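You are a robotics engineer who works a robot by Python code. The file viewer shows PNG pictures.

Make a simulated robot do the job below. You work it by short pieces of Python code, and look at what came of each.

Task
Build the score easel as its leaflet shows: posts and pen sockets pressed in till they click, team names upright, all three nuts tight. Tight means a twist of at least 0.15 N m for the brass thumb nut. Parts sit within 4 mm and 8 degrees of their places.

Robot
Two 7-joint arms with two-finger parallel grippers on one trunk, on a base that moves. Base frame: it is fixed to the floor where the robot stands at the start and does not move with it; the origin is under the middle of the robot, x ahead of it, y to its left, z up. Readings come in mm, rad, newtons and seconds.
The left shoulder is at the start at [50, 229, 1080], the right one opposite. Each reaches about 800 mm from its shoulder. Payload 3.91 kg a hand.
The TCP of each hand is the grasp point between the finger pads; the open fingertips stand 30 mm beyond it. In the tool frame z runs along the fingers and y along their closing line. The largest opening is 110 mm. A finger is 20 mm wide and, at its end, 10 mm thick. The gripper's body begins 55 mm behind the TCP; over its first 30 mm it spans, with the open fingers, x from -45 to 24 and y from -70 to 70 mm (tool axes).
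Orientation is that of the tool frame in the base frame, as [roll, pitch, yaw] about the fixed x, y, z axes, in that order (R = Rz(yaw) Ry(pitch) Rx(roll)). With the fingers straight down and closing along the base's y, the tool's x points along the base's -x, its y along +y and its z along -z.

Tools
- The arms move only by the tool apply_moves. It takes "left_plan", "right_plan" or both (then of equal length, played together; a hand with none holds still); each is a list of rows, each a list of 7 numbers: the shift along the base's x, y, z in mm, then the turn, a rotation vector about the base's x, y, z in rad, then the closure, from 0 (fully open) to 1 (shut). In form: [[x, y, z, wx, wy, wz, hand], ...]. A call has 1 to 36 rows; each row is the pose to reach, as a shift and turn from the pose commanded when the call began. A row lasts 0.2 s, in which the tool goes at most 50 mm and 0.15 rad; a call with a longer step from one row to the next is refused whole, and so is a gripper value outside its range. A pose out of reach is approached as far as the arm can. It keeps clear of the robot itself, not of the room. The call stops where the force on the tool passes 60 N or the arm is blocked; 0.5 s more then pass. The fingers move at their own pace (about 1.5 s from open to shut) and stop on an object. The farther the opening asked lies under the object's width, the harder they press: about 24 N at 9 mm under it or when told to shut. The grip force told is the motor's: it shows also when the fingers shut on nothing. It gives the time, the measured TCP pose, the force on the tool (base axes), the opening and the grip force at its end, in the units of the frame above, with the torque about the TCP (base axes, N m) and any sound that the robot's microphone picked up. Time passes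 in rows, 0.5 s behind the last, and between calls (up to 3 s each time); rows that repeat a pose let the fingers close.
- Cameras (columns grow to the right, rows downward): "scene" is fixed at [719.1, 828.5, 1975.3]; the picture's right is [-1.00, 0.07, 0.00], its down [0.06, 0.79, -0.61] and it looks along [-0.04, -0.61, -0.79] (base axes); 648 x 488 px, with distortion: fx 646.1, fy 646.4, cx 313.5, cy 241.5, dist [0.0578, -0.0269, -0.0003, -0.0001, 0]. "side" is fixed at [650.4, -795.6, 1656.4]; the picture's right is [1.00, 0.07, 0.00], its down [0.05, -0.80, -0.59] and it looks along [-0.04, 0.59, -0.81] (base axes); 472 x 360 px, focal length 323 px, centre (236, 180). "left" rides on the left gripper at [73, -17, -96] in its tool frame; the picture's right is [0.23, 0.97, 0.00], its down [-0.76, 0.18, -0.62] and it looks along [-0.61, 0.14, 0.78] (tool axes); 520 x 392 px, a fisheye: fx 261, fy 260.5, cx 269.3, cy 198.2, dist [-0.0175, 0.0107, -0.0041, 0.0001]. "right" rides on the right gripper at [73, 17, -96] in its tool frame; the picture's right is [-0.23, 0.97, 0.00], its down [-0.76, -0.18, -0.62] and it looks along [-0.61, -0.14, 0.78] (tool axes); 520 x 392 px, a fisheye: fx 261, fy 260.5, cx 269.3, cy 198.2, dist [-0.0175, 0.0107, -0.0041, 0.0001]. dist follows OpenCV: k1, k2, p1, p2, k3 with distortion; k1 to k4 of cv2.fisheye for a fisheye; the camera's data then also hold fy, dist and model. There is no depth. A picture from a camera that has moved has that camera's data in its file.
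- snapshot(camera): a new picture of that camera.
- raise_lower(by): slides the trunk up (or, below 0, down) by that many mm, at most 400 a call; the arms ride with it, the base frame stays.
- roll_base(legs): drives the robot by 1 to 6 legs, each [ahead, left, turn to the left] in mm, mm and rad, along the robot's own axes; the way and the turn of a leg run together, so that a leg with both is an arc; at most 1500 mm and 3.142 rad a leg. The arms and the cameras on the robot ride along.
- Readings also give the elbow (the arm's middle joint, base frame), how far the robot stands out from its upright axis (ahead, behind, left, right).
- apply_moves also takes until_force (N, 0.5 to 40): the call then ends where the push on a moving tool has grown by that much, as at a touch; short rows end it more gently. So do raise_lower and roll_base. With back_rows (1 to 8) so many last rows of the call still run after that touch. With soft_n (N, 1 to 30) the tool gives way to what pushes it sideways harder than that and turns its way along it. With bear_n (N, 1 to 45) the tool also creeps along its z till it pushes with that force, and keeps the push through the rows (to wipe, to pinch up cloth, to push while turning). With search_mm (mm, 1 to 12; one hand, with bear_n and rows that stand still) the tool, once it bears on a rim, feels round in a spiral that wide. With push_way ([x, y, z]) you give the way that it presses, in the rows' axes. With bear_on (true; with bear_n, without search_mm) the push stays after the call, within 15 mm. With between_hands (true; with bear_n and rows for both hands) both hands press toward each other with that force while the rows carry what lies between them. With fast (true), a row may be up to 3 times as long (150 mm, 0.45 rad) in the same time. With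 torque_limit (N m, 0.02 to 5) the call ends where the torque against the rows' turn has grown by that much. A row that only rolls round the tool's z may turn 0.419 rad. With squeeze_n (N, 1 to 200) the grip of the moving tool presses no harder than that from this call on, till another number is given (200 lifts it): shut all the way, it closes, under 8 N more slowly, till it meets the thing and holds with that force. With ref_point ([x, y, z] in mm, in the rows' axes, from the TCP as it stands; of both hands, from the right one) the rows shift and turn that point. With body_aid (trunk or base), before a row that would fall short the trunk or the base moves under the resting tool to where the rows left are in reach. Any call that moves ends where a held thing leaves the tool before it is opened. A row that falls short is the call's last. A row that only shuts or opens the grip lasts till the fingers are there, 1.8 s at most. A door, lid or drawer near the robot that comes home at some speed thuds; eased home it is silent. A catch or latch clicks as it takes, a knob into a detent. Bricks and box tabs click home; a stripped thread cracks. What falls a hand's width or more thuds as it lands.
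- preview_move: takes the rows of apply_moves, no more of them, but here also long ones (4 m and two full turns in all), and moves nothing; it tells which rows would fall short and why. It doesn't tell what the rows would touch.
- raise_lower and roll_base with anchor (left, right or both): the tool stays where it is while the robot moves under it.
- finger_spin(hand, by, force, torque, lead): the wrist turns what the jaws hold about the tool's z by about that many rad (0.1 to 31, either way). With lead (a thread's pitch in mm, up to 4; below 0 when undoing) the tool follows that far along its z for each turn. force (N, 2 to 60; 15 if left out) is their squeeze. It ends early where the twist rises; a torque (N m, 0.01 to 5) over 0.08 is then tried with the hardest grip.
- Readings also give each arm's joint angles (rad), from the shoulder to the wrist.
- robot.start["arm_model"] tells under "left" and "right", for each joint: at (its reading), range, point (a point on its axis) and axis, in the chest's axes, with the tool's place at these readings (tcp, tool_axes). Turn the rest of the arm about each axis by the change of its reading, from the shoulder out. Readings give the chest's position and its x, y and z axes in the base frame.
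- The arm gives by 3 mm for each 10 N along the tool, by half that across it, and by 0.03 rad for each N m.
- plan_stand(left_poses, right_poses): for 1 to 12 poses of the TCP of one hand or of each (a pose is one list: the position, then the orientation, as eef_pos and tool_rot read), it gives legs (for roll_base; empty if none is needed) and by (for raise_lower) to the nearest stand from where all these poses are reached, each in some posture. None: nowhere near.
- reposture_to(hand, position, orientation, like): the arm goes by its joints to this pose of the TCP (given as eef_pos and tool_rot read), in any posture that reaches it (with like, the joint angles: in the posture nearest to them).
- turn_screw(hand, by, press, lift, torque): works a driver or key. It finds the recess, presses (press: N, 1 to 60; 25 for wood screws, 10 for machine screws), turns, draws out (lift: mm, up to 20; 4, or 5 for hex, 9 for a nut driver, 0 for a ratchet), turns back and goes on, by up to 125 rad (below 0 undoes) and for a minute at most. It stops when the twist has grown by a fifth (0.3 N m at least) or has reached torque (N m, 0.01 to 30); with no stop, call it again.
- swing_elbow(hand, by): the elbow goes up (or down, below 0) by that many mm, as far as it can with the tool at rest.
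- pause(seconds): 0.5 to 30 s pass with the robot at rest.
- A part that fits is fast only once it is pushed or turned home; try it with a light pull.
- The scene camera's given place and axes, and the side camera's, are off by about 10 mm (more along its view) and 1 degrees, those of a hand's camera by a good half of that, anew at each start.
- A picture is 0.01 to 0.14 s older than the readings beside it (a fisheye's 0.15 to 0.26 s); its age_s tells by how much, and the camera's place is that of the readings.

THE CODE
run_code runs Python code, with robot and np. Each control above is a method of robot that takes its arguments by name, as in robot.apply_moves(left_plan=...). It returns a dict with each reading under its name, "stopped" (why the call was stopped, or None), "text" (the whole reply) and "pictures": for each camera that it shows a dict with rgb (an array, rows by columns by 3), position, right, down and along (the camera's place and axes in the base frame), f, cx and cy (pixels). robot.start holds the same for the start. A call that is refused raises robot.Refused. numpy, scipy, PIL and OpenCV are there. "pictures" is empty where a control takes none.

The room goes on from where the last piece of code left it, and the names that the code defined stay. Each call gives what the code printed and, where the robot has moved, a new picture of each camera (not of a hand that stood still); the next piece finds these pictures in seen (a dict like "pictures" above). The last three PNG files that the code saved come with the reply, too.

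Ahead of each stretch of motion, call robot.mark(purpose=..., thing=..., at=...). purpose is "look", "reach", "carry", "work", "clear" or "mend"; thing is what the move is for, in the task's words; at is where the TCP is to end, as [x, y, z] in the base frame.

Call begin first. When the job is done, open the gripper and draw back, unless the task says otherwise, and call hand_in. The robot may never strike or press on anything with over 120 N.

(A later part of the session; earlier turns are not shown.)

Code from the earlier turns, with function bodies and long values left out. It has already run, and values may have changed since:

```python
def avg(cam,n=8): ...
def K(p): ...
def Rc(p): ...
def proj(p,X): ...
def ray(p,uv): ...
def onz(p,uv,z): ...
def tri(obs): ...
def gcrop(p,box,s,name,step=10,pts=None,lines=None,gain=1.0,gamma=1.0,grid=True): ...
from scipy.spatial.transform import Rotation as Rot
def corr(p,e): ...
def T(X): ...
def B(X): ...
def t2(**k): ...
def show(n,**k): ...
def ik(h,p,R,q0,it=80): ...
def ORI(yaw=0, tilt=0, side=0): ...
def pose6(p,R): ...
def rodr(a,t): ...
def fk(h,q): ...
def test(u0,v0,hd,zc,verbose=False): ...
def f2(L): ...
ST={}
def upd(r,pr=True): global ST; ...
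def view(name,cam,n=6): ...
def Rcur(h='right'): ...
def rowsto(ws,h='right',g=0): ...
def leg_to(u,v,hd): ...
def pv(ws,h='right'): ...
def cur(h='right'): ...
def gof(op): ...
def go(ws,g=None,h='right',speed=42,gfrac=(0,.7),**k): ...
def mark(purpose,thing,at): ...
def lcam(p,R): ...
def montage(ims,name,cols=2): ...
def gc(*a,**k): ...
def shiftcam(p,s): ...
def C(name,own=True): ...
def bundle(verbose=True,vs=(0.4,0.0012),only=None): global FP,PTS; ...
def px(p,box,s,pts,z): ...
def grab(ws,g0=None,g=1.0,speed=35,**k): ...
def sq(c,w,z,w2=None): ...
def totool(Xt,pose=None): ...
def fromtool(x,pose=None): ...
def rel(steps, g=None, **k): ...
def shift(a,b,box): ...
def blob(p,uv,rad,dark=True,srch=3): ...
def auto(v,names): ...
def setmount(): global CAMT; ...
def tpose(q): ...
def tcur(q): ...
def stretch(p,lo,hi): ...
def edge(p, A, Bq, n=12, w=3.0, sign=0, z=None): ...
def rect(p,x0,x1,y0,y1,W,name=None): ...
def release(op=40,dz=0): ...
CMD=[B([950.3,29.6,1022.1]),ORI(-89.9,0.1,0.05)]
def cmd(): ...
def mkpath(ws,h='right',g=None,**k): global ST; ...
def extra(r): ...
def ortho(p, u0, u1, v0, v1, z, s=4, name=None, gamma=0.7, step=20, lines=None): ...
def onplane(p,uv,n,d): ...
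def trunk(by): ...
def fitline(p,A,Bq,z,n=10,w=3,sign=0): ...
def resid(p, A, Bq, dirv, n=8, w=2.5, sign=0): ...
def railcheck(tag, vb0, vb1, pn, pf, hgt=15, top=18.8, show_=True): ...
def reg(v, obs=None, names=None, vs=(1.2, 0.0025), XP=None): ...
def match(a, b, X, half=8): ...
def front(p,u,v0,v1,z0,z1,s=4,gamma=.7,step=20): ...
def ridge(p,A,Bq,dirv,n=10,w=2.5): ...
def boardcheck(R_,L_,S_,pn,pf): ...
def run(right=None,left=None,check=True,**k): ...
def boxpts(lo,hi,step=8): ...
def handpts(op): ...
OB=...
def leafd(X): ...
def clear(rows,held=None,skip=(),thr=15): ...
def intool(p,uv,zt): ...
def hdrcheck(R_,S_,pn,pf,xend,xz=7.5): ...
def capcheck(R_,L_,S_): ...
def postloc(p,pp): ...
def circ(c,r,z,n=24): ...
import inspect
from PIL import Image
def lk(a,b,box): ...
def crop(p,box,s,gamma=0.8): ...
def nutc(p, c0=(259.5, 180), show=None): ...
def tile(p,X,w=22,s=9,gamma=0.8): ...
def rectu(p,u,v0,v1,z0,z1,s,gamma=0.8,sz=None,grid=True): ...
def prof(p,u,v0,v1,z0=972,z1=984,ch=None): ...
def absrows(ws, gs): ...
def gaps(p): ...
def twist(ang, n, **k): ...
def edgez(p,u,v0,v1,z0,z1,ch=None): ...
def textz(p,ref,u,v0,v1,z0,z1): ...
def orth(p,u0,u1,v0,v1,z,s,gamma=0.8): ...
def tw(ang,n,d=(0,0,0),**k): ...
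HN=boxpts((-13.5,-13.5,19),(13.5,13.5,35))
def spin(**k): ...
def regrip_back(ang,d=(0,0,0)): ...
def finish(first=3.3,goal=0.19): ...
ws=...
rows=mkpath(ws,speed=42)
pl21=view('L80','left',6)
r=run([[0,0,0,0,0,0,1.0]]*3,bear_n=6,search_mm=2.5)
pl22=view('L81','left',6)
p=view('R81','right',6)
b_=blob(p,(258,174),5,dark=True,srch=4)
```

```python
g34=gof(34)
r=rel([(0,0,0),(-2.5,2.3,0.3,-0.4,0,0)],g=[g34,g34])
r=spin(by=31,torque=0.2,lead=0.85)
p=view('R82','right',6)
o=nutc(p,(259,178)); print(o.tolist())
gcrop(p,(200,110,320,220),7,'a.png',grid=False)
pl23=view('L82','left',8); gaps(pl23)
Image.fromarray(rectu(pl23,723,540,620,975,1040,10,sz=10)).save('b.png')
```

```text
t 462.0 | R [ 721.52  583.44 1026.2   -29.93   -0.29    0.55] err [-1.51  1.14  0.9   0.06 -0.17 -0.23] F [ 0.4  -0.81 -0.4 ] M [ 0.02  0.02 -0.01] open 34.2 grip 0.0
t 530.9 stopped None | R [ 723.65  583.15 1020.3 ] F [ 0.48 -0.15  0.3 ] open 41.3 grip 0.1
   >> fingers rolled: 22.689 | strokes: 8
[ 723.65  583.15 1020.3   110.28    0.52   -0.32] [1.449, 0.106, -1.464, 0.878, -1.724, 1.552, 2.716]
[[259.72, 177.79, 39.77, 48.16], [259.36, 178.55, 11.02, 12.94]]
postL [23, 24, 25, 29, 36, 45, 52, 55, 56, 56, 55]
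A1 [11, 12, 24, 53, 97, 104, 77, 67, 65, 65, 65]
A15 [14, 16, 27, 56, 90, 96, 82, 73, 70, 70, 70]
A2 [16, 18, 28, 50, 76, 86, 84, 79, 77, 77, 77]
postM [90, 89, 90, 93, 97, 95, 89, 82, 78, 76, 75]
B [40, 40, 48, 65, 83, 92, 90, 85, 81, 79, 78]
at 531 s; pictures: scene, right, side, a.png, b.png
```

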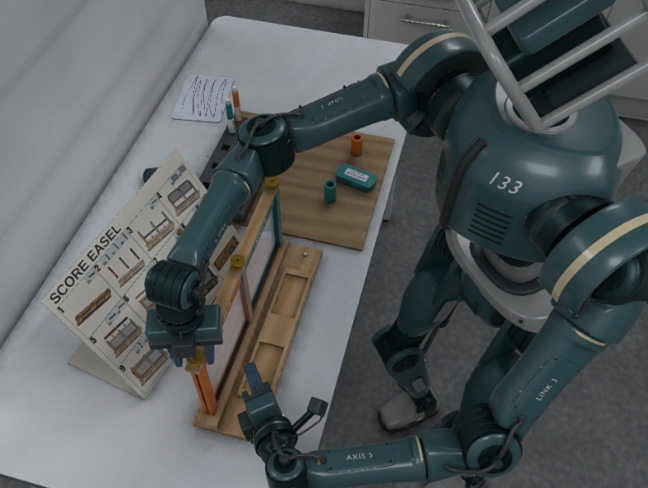

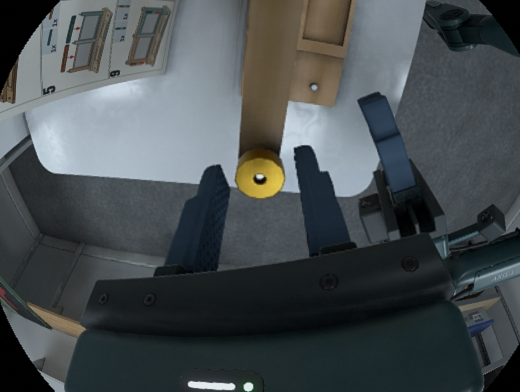

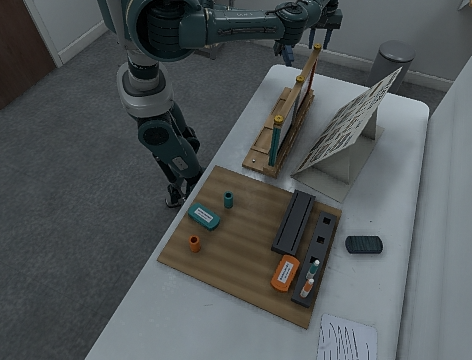

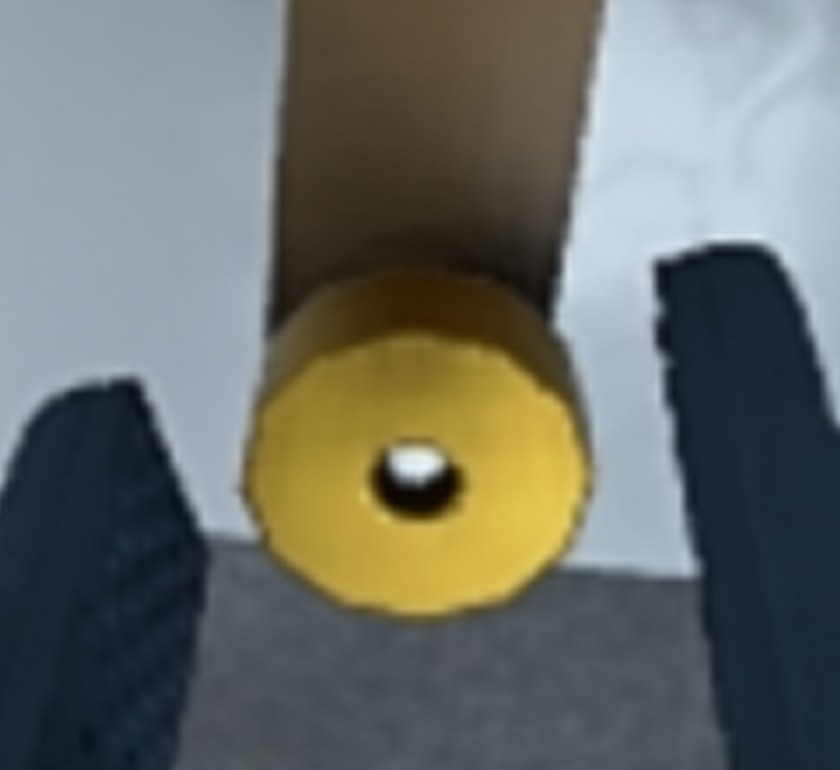

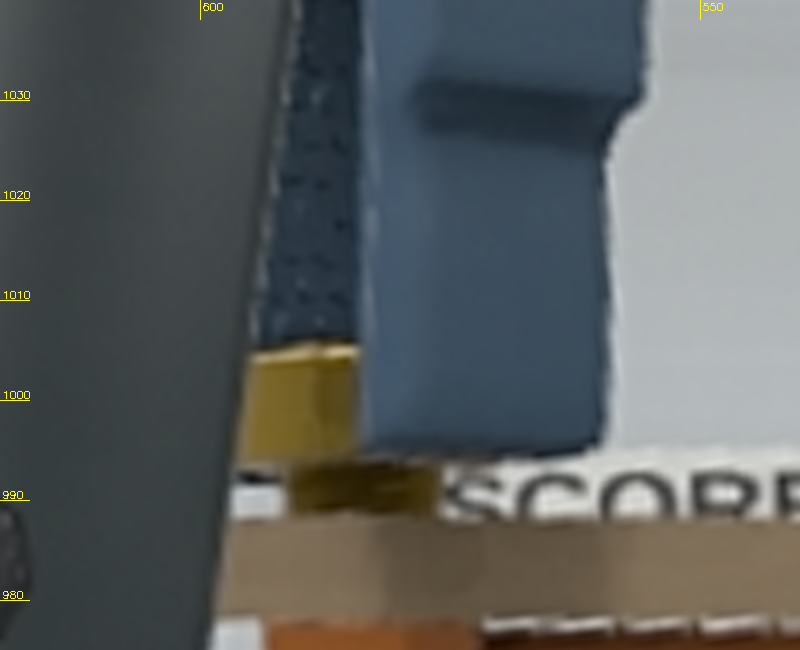

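```python
r=regrip_back(np.radians(225),(-0.3,-0.3,0.3)); print(r['right_joint angles'])
def finish(first=3.3,goal=0.225):
    r=tw(first,int(first/0.1),torque_limit=0.1); print('   j7',r['right_joint angles'][6])
    for i in range(8):
        if r.get('heard') or r['right_torque'][2]>goal: break
        r=tw(0.15 if (i==0 and r['stopped']) else 0.06,3 if i==0 else 2,torque_limit=0.3)
    return r
r=finish()
pl24=view('L83','left',10); gaps(pl24)
```

```text
t 534.4 | R [ 723.26  583.33 1020.7   -24.43    0.52   -0.26] err [-0.08  0.48  0.1   0.29  0.    0.06] F [-2.03  1.5   0.  ] M [ 0.04 -0.02  0.04] open 26.8 grip 24.0
[1.491, 0.091, -1.559, 0.853, -1.641, 1.529, -1.22]
t 540.3 | R [ 723.3   582.92 1020.4  -165.84    0.69   -0.32] err [0. 0. 0. 0. 0. 0.] F [0.04 0.76 0.  ] M [-0.04  0.04  0.  ] open 26.1 grip 24.2
   >> heard: pop | stopped in row 25 (right hand): the torque grew by the amount asked; the commanded pose is now the measured one
   j7 1.239
postL [23, 24, 26, 32, 43, 55, 64, 67, 68, 69, 69]
A1 [10, 11, 22, 50, 92, 100, 79, 72, 70, 70, 70]
A15 [13, 16, 26, 56, 87, 91, 79, 71, 69, 69, 69]
A2 [16, 19, 31, 54, 78, 85, 81, 77, 76, 75, 75]
postM [87, 86, 87, 92, 95, 93, 86, 79, 76, 74, 74]
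B [38, 39, 48, 66, 84, 91, 88, 82, 79, 77, 77]
at 540 s; pictures: scene, right, side
```

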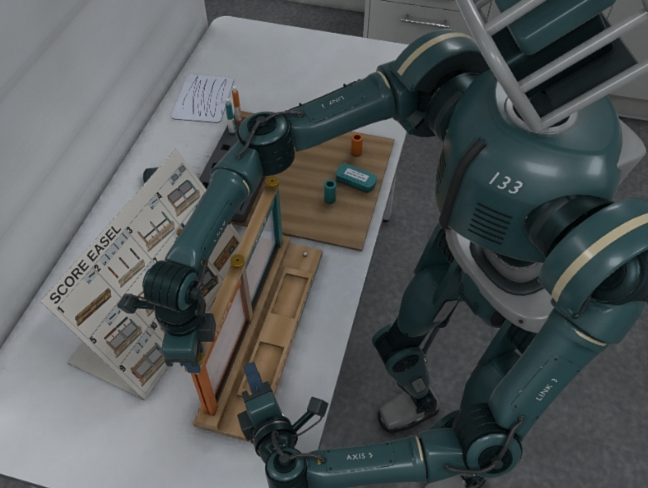

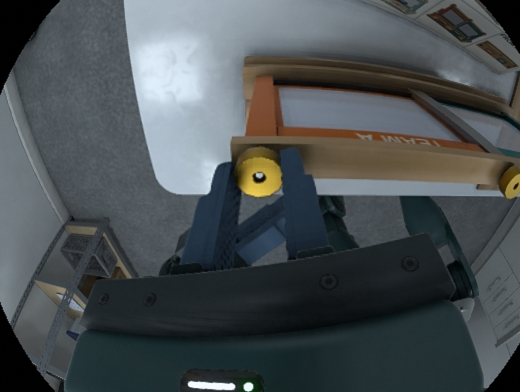

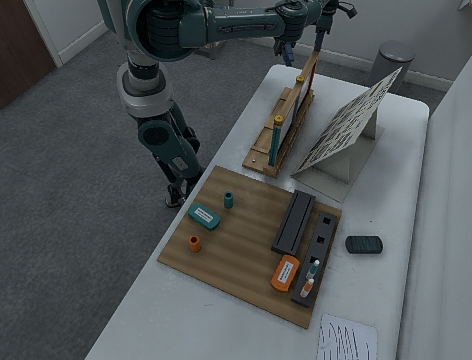

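```python
for i in range(8):
    r=tw(0.12 if i==0 else 0.06,3 if i==0 else 2,torque_limit=0.3)
    if r['right_torque'][2]>0.225: break
pl25=view('L84','left',10); gaps(pl25)
```

```text
t 541.2 | R [ 723.11  582.   1022.   -172.37    0.52   -0.32] err [-0.2  -0.92  1.6   0.34 -0.17  0.  ] F [0.03 0.22 0.5 ] M [-0.03  0.01  0.21] open 26.1 grip 24.7
t 541.8 | R [ 723.07  582.09 1022.   -175.8     0.57   -0.21] err [-0.23 -0.83  1.6   0.34 -0.11  0.11] F [ 1.17 -0.    0.1 ] M [-0.02  0.02  0.23] open 26.1 grip 23.9
postL [23, 24, 25, 31, 41, 55, 65, 68, 70, 71, 71]
A1 [10, 12, 28, 63, 108, 112, 85, 74, 72, 72, 72]
A15 [14, 17, 30, 62, 97, 100, 84, 74, 71, 71, 71]
A2 [16, 19, 29, 51, 75, 86, 84, 79, 77, 77, 77]
postM [92, 91, 91, 94, 97, 95, 88, 82, 77, 76, 75]
B [40, 40, 48, 64, 83, 93, 91, 85, 81, 79, 78]
at 542 s; pictures: scene, right, side
```

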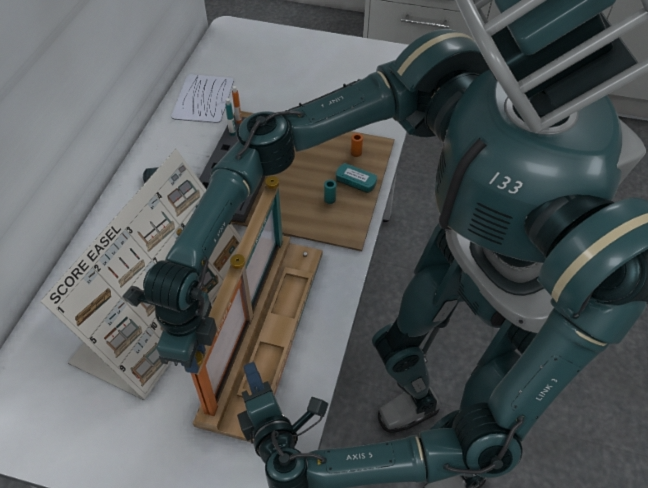

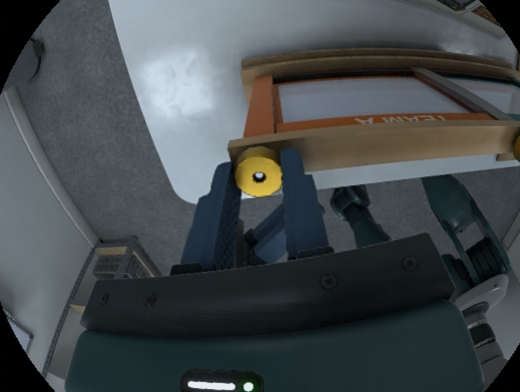

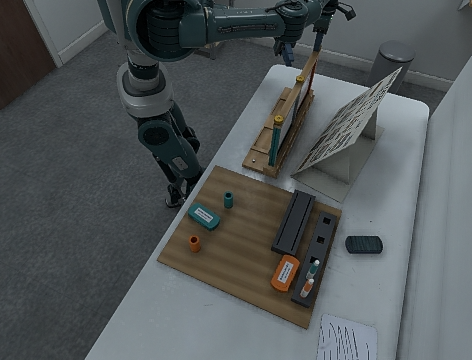

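```python
mark('reach','brass thumb nut on the middle stud',(723.2,374.7,1021.5))
g38=gof(38)
c=cmd()
ws=[(c[0],c[1],c[2],c[3]),(723.2,582.6,1036,-175.8),(723.2,579,1050,-174),(723.2,557,1055,-170),(723.2,521,1056,-165),(723.2,482,1056,-160),(723.2,443,1056,-155),(723.2,406,1055,-150),(723.2,381,1052,-146.5),(723.2,374.9,1043,-145.3),(723.2,374.7,1031,-145.3),(723.2,374.7,1022,-145.3),(723.2,374.7,1022,-145.3),(723.2,374.7,1022,-145.3)]
rows=absrows(ws,[g38]*13+[1.0]); rows[0]=[0,0,0,0,0,0,g38]
r=run(rows); print(r['right_joint angles'])
mark('work','brass thumb nut on the middle stud',(723.2,374.7,1021.5))
tot=0
for ang,n in [(0.45,4),(0.15,3)]+[(0.06,2)]*7:
    r=tw(ang,n,torque_limit=0.3); tot+=ang; print('   total',round(tot,2))
    if r['right_torque'][2]>0.225: break
pl26=view('L85','left',10); gaps(pl26)
```

```text
t 545.6 | R [ 721.02  373.23 1023.6  -145.32    0.06   -0.21] err [-1.92 -1.29  1.41 -0.02  0.05 -0.18] F [-0.87  0.64  0.1 ] M [0.03 0.09 0.03] open 25.9 grip 24.1
[1.426, 0.829, -1.51, 1.833, -1.674, 1.552, 1.129]
t 546.8 | R [ 720.77  373.35 1023.6  -170.71    0.06   -0.15] err [-2.17 -1.17  1.41  0.38  0.05 -0.12] F [-0.41  2.61  2.1 ] M [-0.08 -0.03  0.1 ] open 25.9 grip 23.7
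   >> heard: snap
   total 0.45
t 547.6 | R [ 720.73  373.44 1023.5  -179.07    0.11   -0.15] err [-2.21 -1.08  1.31  0.61  0.11 -0.12] F [-0.18  2.27  2.1 ] M [-0.03  0.03  0.13] open 25.9 grip 24.1
   total 0.6
t 548.3 | R [ 720.73  373.44 1023.5   177.38    0.06   -0.15] err [-2.21 -1.08  1.31  0.5   0.05 -0.12] F [-0.84  4.38  2.9 ] M [0.03 0.01 0.15] open 25.9 grip 23.7
   total 0.66
t 549.0 | R [ 720.57  373.6  1023.5   174.     -0.06   -0.21] err [-2.37 -0.92  1.31  0.55 -0.06 -0.18] F [0.31 4.15 0.9 ] M [-0.02  0.02  0.23] open 25.9 grip 23.8
   total 0.72
postL [23, 24, 26, 33, 45, 59, 67, 71, 72, 73, 73]
A1 [10, 11, 24, 55, 101, 107, 85, 78, 76, 76, 76]
A15 [14, 15, 25, 55, 90, 96, 85, 78, 75, 75, 75]
A2 [15, 18, 28, 49, 75, 86, 83, 80, 78, 77, 77]
postM [90, 89, 88, 89, 90, 89, 84, 79, 76, 74, 73]
B [39, 39, 46, 61, 78, 87, 85, 79, 76, 74, 73]
at 549 s; pictures: scene, right, side
```

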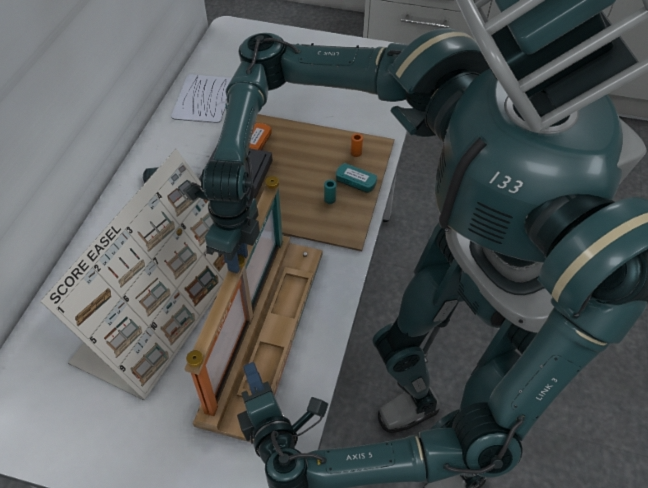

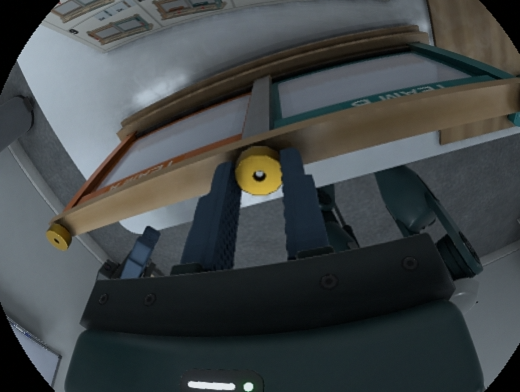

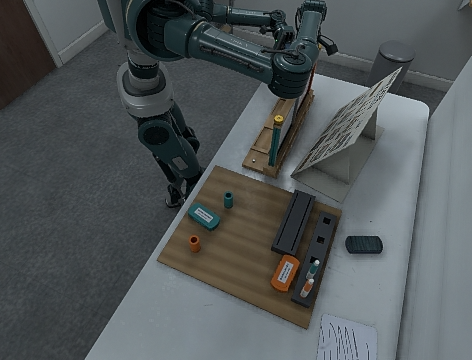

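```python
mark('work','posts, pressed home through the cap bar',(722.8,374.5,1018))
g36=gof(35)
r=rel([(0,0,0),(1.0,0.6,-1.0,4)],g=[g36,g36])
r=rel([(0,0,-z) for z in (3,6,8.5,11,13,15,16.5,16.5,16.5)],until_force=38)
print(r.get('right_mean force'))
pl27=view('L86','left',10); gaps(pl27)
```

```text
t 550.2 | R [ 722.16  372.15 1023.2   177.43   -0.17   -0.03] err [-1.78 -2.97  2.01 -0.01 -0.18 -0.01] F [-0.46  0.68  1.  ] M [ 0.    0.   -0.01] open 34.8 grip 0.2
t 552.1 | R [ 723.78  374.44 1016.2   177.43   -0.29    0.03] err [-0.16 -0.68 11.51 -0.01 -0.29  0.06] F [ 0.62 -3.18 22.4 ] M [-0.29  0.14  0.01] open 35.0 grip 1.0
[-0.78, -3.33, 22.6]
postL [28, 36, 49, 60, 67, 70, 71, 72, 72, 72, 71]
A1 [26, 57, 94, 95, 80, 76, 75, 75, 75, 75, 75]
A15 [26, 56, 86, 90, 80, 75, 73, 73, 74, 74, 75]
A2 [26, 49, 74, 84, 81, 77, 76, 75, 75, 76, 76]
postM [89, 91, 93, 90, 84, 78, 75, 73, 73, 73, 73]
B [45, 63, 81, 89, 85, 79, 75, 73, 72, 71, 71]
at 552 s; pictures: scene, right, side
```

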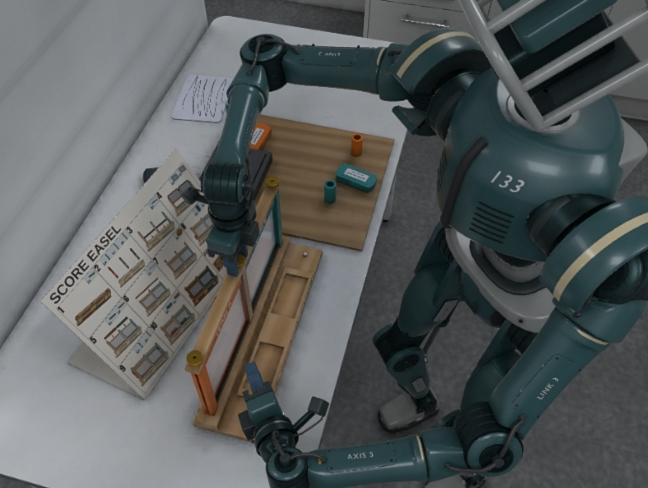

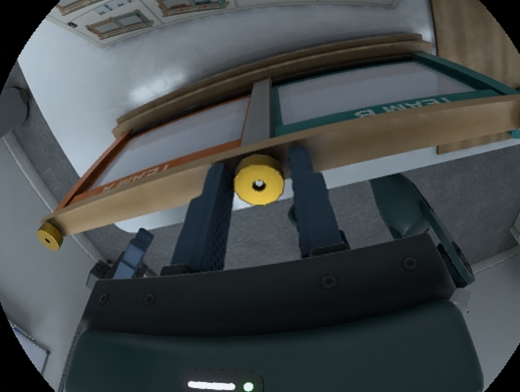

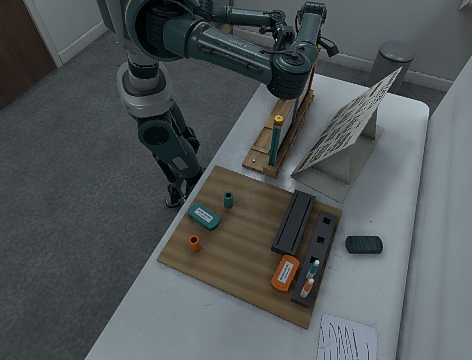

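```python
p78=C('R78'); p79=C('R79')
print(T(p78['position']),T(p79['position']))
Image.fromarray(np.hstack([orth(p79,530,665,-150,-55,782,6),orth(p78,530,665,-150,-55,782,6)])).save('a.png')
Image.fromarray(np.hstack([orth(p79,595,645,-228,-178,814,10),orth(p78,595,645,-228,-178,814,10),orth(C('R70'),622,672,-51,-1,814,10)])).save('b.png')
pl=C('L85')
Image.fromarray(np.vstack([orth(pl,615,715,380,612,777,5),orth(C('R80'),615,715,380,612,777,5)])).save('c.png')
```

```text
[ 646.25 -219.86  932.99] [ 646.54 -217.72  891.52]
at 552 s; pictures: a.png, b.png, c.png
```

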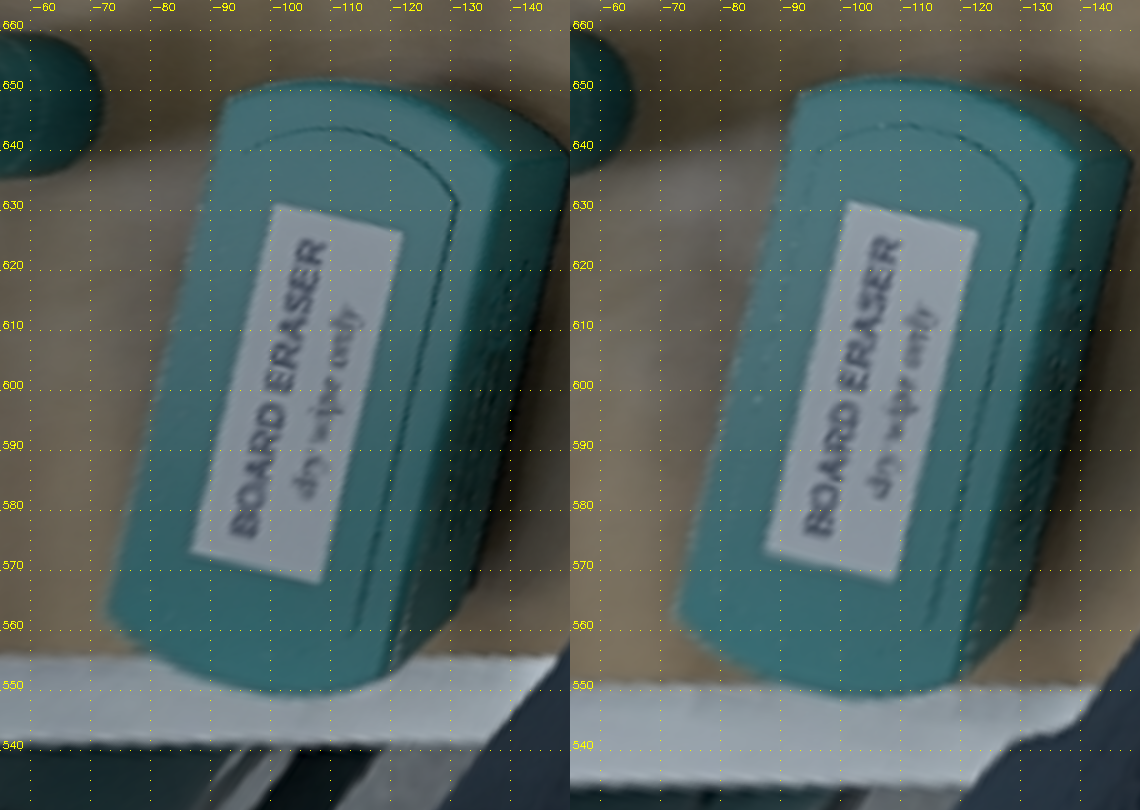

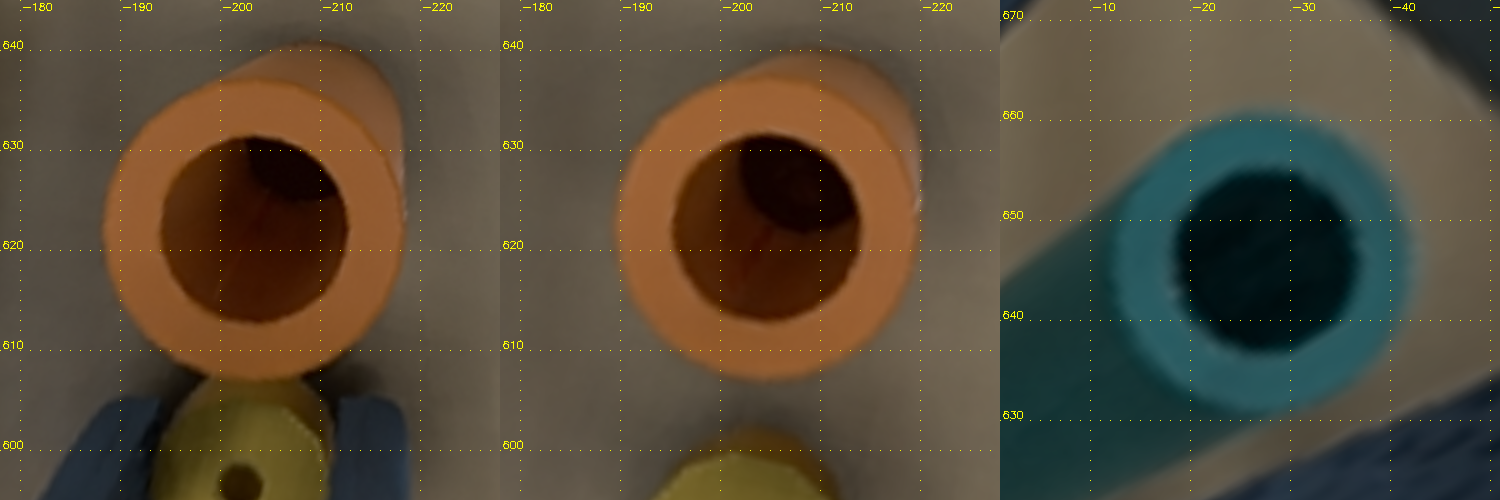

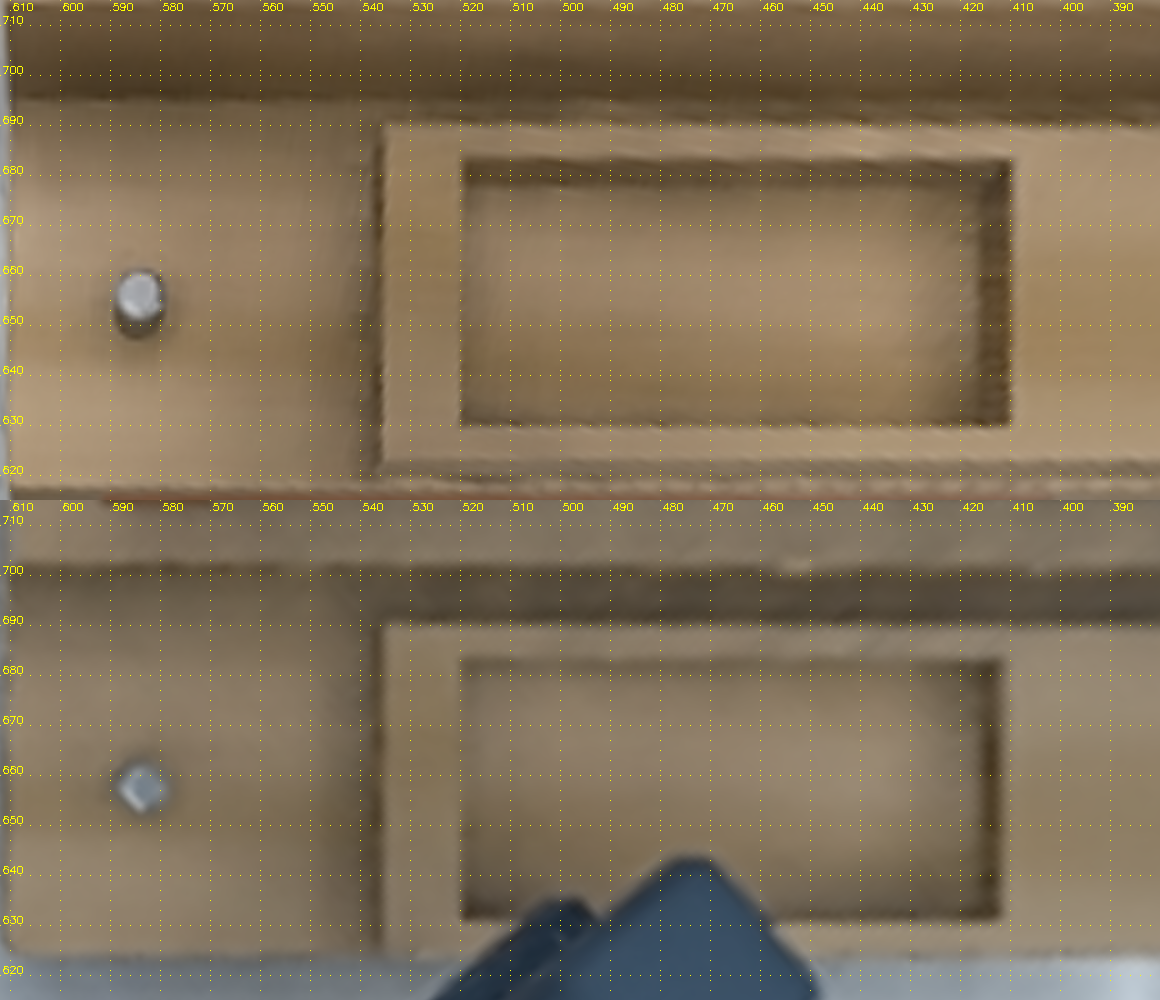

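```python
mark('clear','cap bar and nuts',(723.8,374.4,1046))
r=rel([(0,0,6),(0,-0.3,12),(0,-0.5,20),(0,-0.5,31),(0,-1,42)])
OB['nutL']=((709,569,989),(737,597,1005))
for yw in (-90,-70,-50):
    ws=[(722,340,1062,-175),(718,200,1062,-150),(706,70,1046,-125,4),(675,-50,985,-100,10),(636,-160,910,yw-5,17),(622,-202,860,yw,20),(622,-203.8,835,yw,20),(622,-203.8,801,yw,20)]
    rows=mkpath(ws,g=gof(48),speed=42); clear(rows); print(yw,robot.preview_move(right_plan=rows)['text'])
n=len(rows); dl=np.array([-165,55,0.])
lrows=[list(map(float,np.r_[B(dl*(0.5-0.5*np.cos(np.pi*min(1,(i+1)/9)))),0,0,0,0.85])) for i in range(n)]
print(robot.preview_move(left_plan=lrows)['text'])
```

```text
t 554.1 | R [ 722.88  373.69 1047.2   177.43   -0.17   -0.03] err [-0.93 -0.38  0.45 -0.01 -0.16 -0.01] F [-0.38 -0.14 -0.2 ] M [ 0.02 -0.    0.  ] open 34.7 grip 0.0
rows 20 close: {('hand', 'nutM'): (12.1, 0.0), ('hand', 'sockO'): (8.0, 18.0), ('hand', 'table'): (12.4, 20.0)}
-90 every row is in reach
rows 20 close: {('hand', 'nutM'): (12.1, 0.0), ('hand', 'sockO'): (4.1, 18.5), ('hand', 'table'): (12.4, 20.0)}
-70 every row is in reach
rows 23 close: {('hand', 'nutM'): (12.1, 0.0), ('hand', 'sockO'): (2.5, 21.0), ('hand', 'table'): (12.4, 23.0)}
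-50 every row is in reach
every row is in reach
at 554 s; pictures: scene, right, side
```

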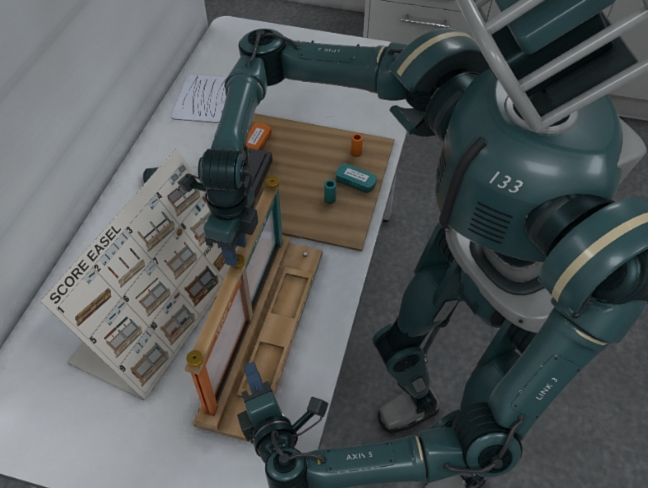

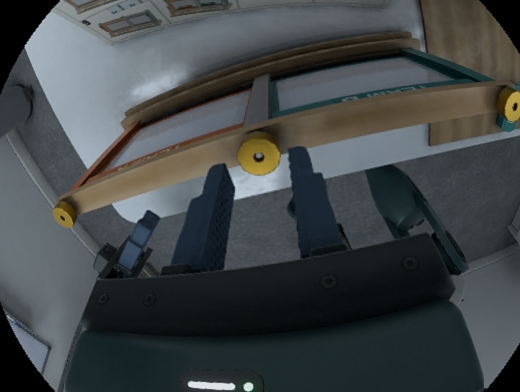

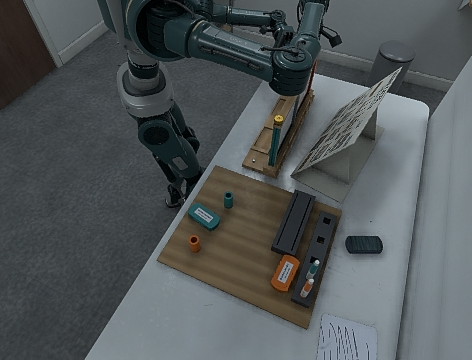

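```python
mark('reach','orange pen socket',(622,-203.8,801))
yw=-70
ws=[(722,340,1062,-175),(718,200,1062,-150),(706,70,1046,-125,4),(675,-50,985,-100,10),(638,-160,915,yw-5,17),(623,-200,872,yw,20),(622,-203.8,850,yw,20)]
rows=mkpath(ws,g=gof(50),speed=42); clear(rows)
n=len(rows)
lrows=[list(map(float,np.r_[B(dl*(0.5-0.5*np.cos(np.pi*min(1,(i+1)/9)))),0,0,0,0.85])) for i in range(n)]
r=run(rows,lrows); print(r['right_joint angles'],cur('left'))
p=view('R87','right',6)
Image.fromarray(orth(p,595,645,-228,-178,814,10)).save('a.png')
```

```text
rows 19 close: {('hand', 'nutM'): (12.1, 0.0), ('hand', 'sockO'): (7.7, 19.0)}
t 558.5 | R [ 621.51 -203.13  850.2   -69.92   20.      0.09] err [-0.43  0.59  0.18  0.07 -0.    0.08] F [0.31 0.32 0.8 ] M [0.03 0.01 0.01] open 49.2 grip 0.0
[1.26, 2.248, -2.417, 2.033, -2.534, 0.71, -0.812] [461.14 625.87 935.2   37.17  -7.73 -74.86]
at 559 s; pictures: scene, right, left, side, a.png
```

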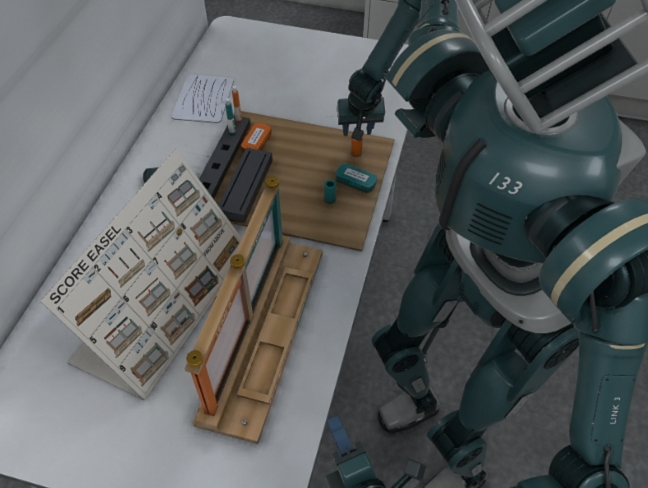

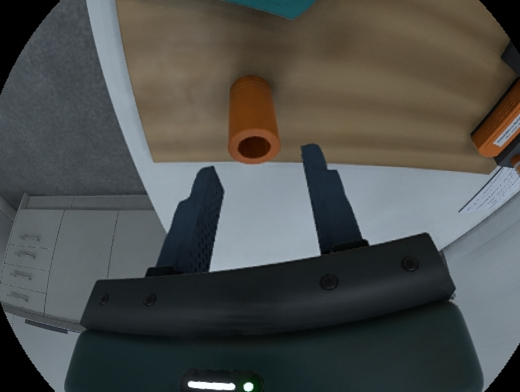

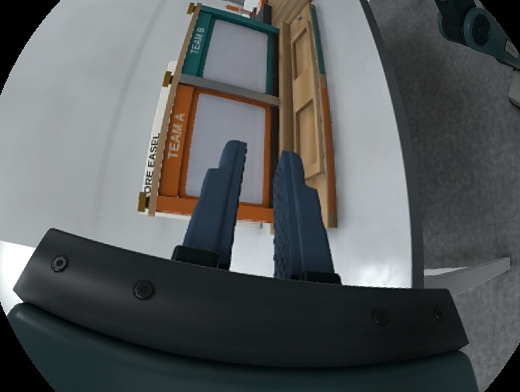

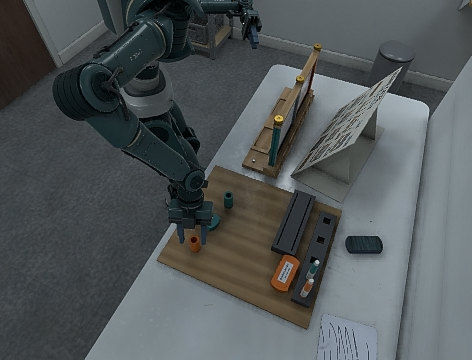

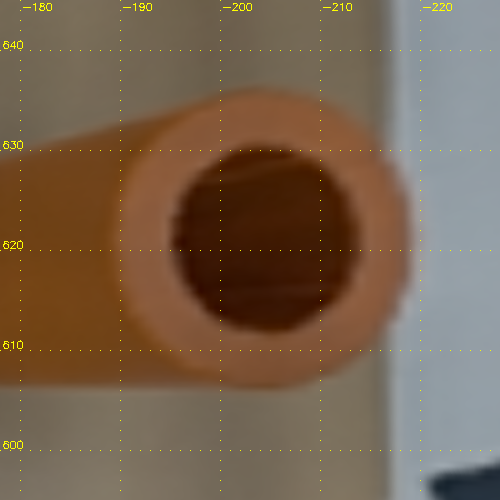

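```python
r=grab([(621.4,-204.2,801,-70,20)],speed=24); print(r['right_joint angles'])
p=view('R88','right',6)
def tool_of(X): return Rcur().T@(B(X)-np.array(ST['right_eef_pos']))
Image.fromarray(np.hstack([orth(p,595,645,-228,-178,814,10),orth(p,595,645,-228,-178,758.5,10)])).save('a.png')
Image.fromarray(crop(p,(180,70,340,260),5)).save('b.png')
```

```text
t 561.0 | R [ 620.76 -204.57  801.5   -69.92   20.      0.09] err [-0.56 -0.33  0.44  0.07 -0.    0.08] F [0.75 0.27 0.2 ] M [-0.01 -0.01  0.04] open 28.5 grip 23.9
[1.112, 1.874, -2.58, 1.887, -2.843, 0.55, -0.183]
at 561 s; pictures: scene, right, side, a.png, b.png
```

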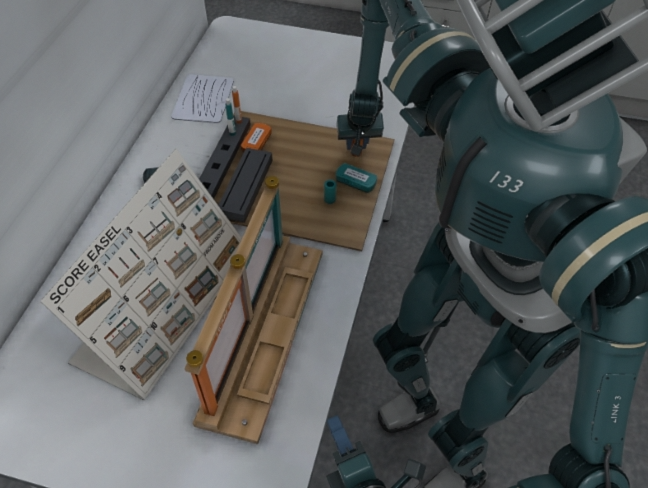

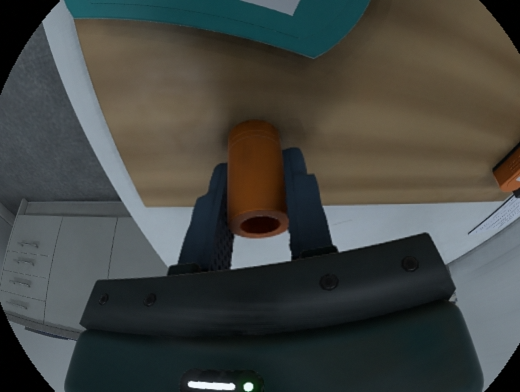

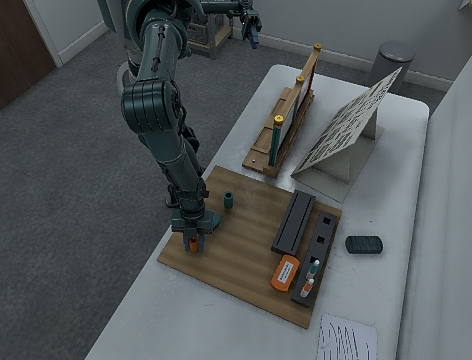

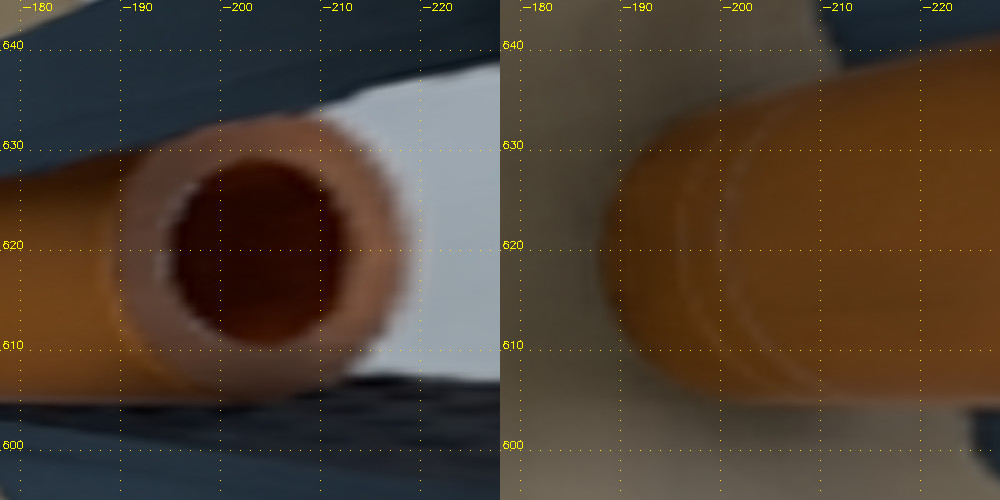

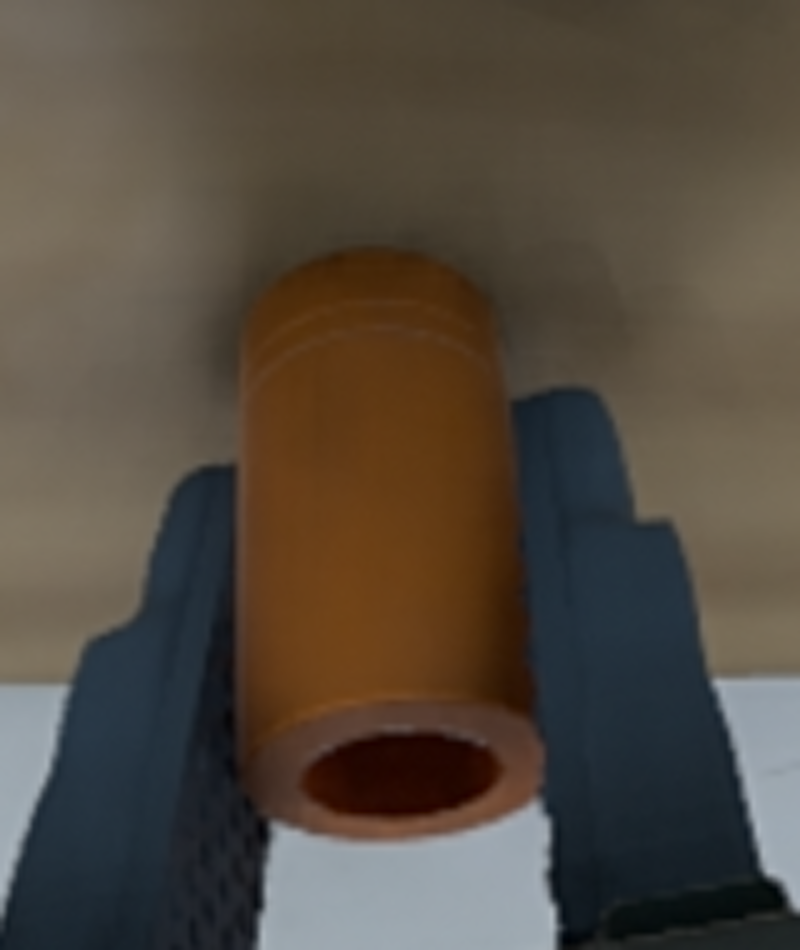

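```python
am=robot.start['arm_model']['right']
print(am.keys() if hasattr(am,'keys') else type(am))
J=am['joints'] if 'joints' in am else am
try:
    for j in J: print(j)
except Exception as e: print(am)
print(am.get('tcp'),am.get('tool_axes'))
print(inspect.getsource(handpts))
pp=C('R88'); 
def tpose(p):
    t=tcur(p); return B(t[:3]),ORI(*t[3:])
p0,R0=tpose(pp)
SB=R0.T@(B([619.7,-203.0,758.5])-p0); STp=R0.T@(B([619.8,-203.8,814])-p0); print(SB,STp)
```

```text
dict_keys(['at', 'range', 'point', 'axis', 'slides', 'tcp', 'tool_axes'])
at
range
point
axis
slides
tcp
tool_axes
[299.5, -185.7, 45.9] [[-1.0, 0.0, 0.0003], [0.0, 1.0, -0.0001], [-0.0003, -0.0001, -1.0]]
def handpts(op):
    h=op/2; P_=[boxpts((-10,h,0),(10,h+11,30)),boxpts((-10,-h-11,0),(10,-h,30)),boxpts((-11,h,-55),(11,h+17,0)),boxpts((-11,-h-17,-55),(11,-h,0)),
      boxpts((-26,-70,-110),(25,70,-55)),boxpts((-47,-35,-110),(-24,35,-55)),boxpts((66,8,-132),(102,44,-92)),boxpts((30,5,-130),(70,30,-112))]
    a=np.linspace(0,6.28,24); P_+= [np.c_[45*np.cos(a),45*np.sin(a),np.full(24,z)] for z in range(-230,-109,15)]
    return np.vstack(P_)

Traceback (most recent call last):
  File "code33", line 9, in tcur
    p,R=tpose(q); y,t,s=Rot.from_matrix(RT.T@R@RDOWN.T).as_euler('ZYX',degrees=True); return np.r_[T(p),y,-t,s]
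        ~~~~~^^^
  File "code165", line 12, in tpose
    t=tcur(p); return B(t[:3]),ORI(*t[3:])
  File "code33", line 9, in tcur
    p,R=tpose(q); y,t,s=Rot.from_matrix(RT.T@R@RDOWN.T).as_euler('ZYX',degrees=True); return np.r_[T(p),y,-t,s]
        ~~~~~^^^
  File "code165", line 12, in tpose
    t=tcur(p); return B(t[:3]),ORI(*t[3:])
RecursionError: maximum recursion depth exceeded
at 561 s; pictures: none, as the robot has not moved
```

```python
def tpose(q):
    R=Rc(q).T@CAMT[1]; return q['position']-R@CAMT[0],R
p0,R0=tpose(pp); print(tcur(pp))
SB=R0.T@(B([619.7,-203.0,758.5])-p0); STp=R0.T@(B([619.8,-203.8,814])-p0); print(SB,STp)
Pn=np.array(am['point']); Ax=np.array(am['axis'])
for q4 in (0.3,0.6,2.3,2.45,2.513):
    w=Pn[3]+Rot.from_rotvec(Ax[3]*(q4-am['at'][3])).apply(Pn[5]-Pn[3]); print(q4,np.linalg.norm(w-Pn[1]))
SH=T(np.array(ST['chest position'])+np.array(ST['chest axes']).T@Pn[1]); print(SH)
def wd(w): return np.linalg.norm(T(B(w[:3])-190*ORI(*w[3:])[:,2])-SH)
for w in [(657,583,810,0,20),(656,166,810,0,20),(656,166,835,0,20),(656,166,880,0,20),(656,166,935,0,20),(656,166,935,0,12),(657,284,810,0,15),(650,84,880,0,20),(650,84,935,0,20),(951,-215,870,-30,20),(657,583,935,0,20)]:
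    print(w,round(wd(w)))
HS=boxpts((-15,-15,-14),(15,15,43))@Rot.from_euler('y',20,degrees=True).as_matrix().T
print(HS[HS[:,2].argmax()], SB)
ws=[(621,-204,850,-70,20),(632,-150,880,-58,20),(650,-30,885,-35,20),(655,84,880,-14,20),(645,200,878,-3,20),(640,374,875,0,20),(650,540,862,0,20),(658,583.2,846,0,20),(658.3,583.4,832,0,20)]
rows=mkpath(ws,speed=42); print(len(rows),robot.preview_move(right_plan=rows)['text'])
```

```text
[ 620.17 -204.55  800.51  -69.99   19.91    0.07]
[15.82  0.04 38.94] [ -3.81  -0.07 -12.97]
0.3 609.1398368708362
0.6 594.597607711126
2.3 285.88664346450184
2.45 244.62680803508454
2.513 226.8778385474622
[ 443.35   86.96 1254.8 ]
(657, 583, 810, 0, 20) 582
(656, 166, 810, 0, 20) 315
(656, 166, 835, 0, 20) 294
(656, 166, 880, 0, 20) 258
(656, 166, 935, 0, 20) 219
(656, 166, 935, 0, 12) 233
(657, 284, 810, 0, 15) 366
(650, 84, 880, 0, 20) 242
(650, 84, 935, 0, 20) 200
(951, -215, 870, -30, 20) 565
(657, 583, 935, 0, 20) 537
[  0.61 -15.    45.54] [15.82  0.04 38.94]
24 every row is in reach
at 561 s; pictures: scene, side
```

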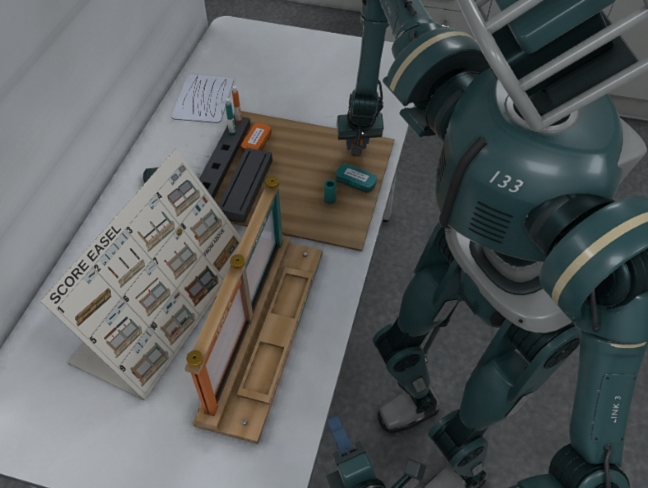

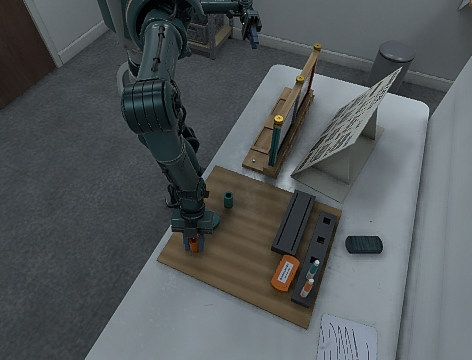

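```python
HS=boxpts((-15,-15,-14),(15,15,43))@Rot.from_euler('y',20,degrees=True).as_matrix().T
if HS[:,0].mean()<0: HS=boxpts((-15,-15,-14),(15,15,43))@Rot.from_euler('y',-20,degrees=True).as_matrix().T
print(HS.mean(0))
del OB['sockO']
OB['base']=((620,142,750),(746,610,778)); OB['beam']=((700,142,750),(746,610,793))
mark('carry','orange pen socket to the left peg',(658.5,583.4,810))
ws=[(621,-204,850,-70,20),(632,-150,880,-58,20),(650,-30,888,-35,20),(655,84,880,-14,20),(645,200,875,-3,20),(640,374,870,0,20),(650,535,860,0,20),(658,582.6,846,0,20),(658.5,583.4,832,0,20)]
rows=mkpath(ws,speed=42); clear(rows,HS)
r=run(rows); print(r['right_joint angles'])
p=view('R89','right',6); print(tcur(p))
Image.fromarray(crop(p,(180,60,340,250),5)).save('b.png')
Image.fromarray(orth(p,630,690,553,613,776.3,10)).save('a.png')
```

```text
[ 4.96  0.   13.63]
rows 23 close: {('hand', 'table'): (12.4, 0.0), ('held', 'table'): (1.1, 0.0), ('held', 'base'): (11.0, 23.0)}
t 566.1 | R [658.44 584.65 832.     0.04  20.17   0.15] err [-0.05  1.1   0.    0.03  0.15  0.13] F [ 0.09  0.03 -0.4 ] M [-0.03  0.03  0.  ] open 28.5 grip 23.8
[1.093, -0.077, -1.613, 0.846, -2.297, 1.328, -1.319]
[657.68 583.51 831.32  -0.19  20.22   0.18]
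at 566 s; pictures: scene, right, side, b.png, a.png
```

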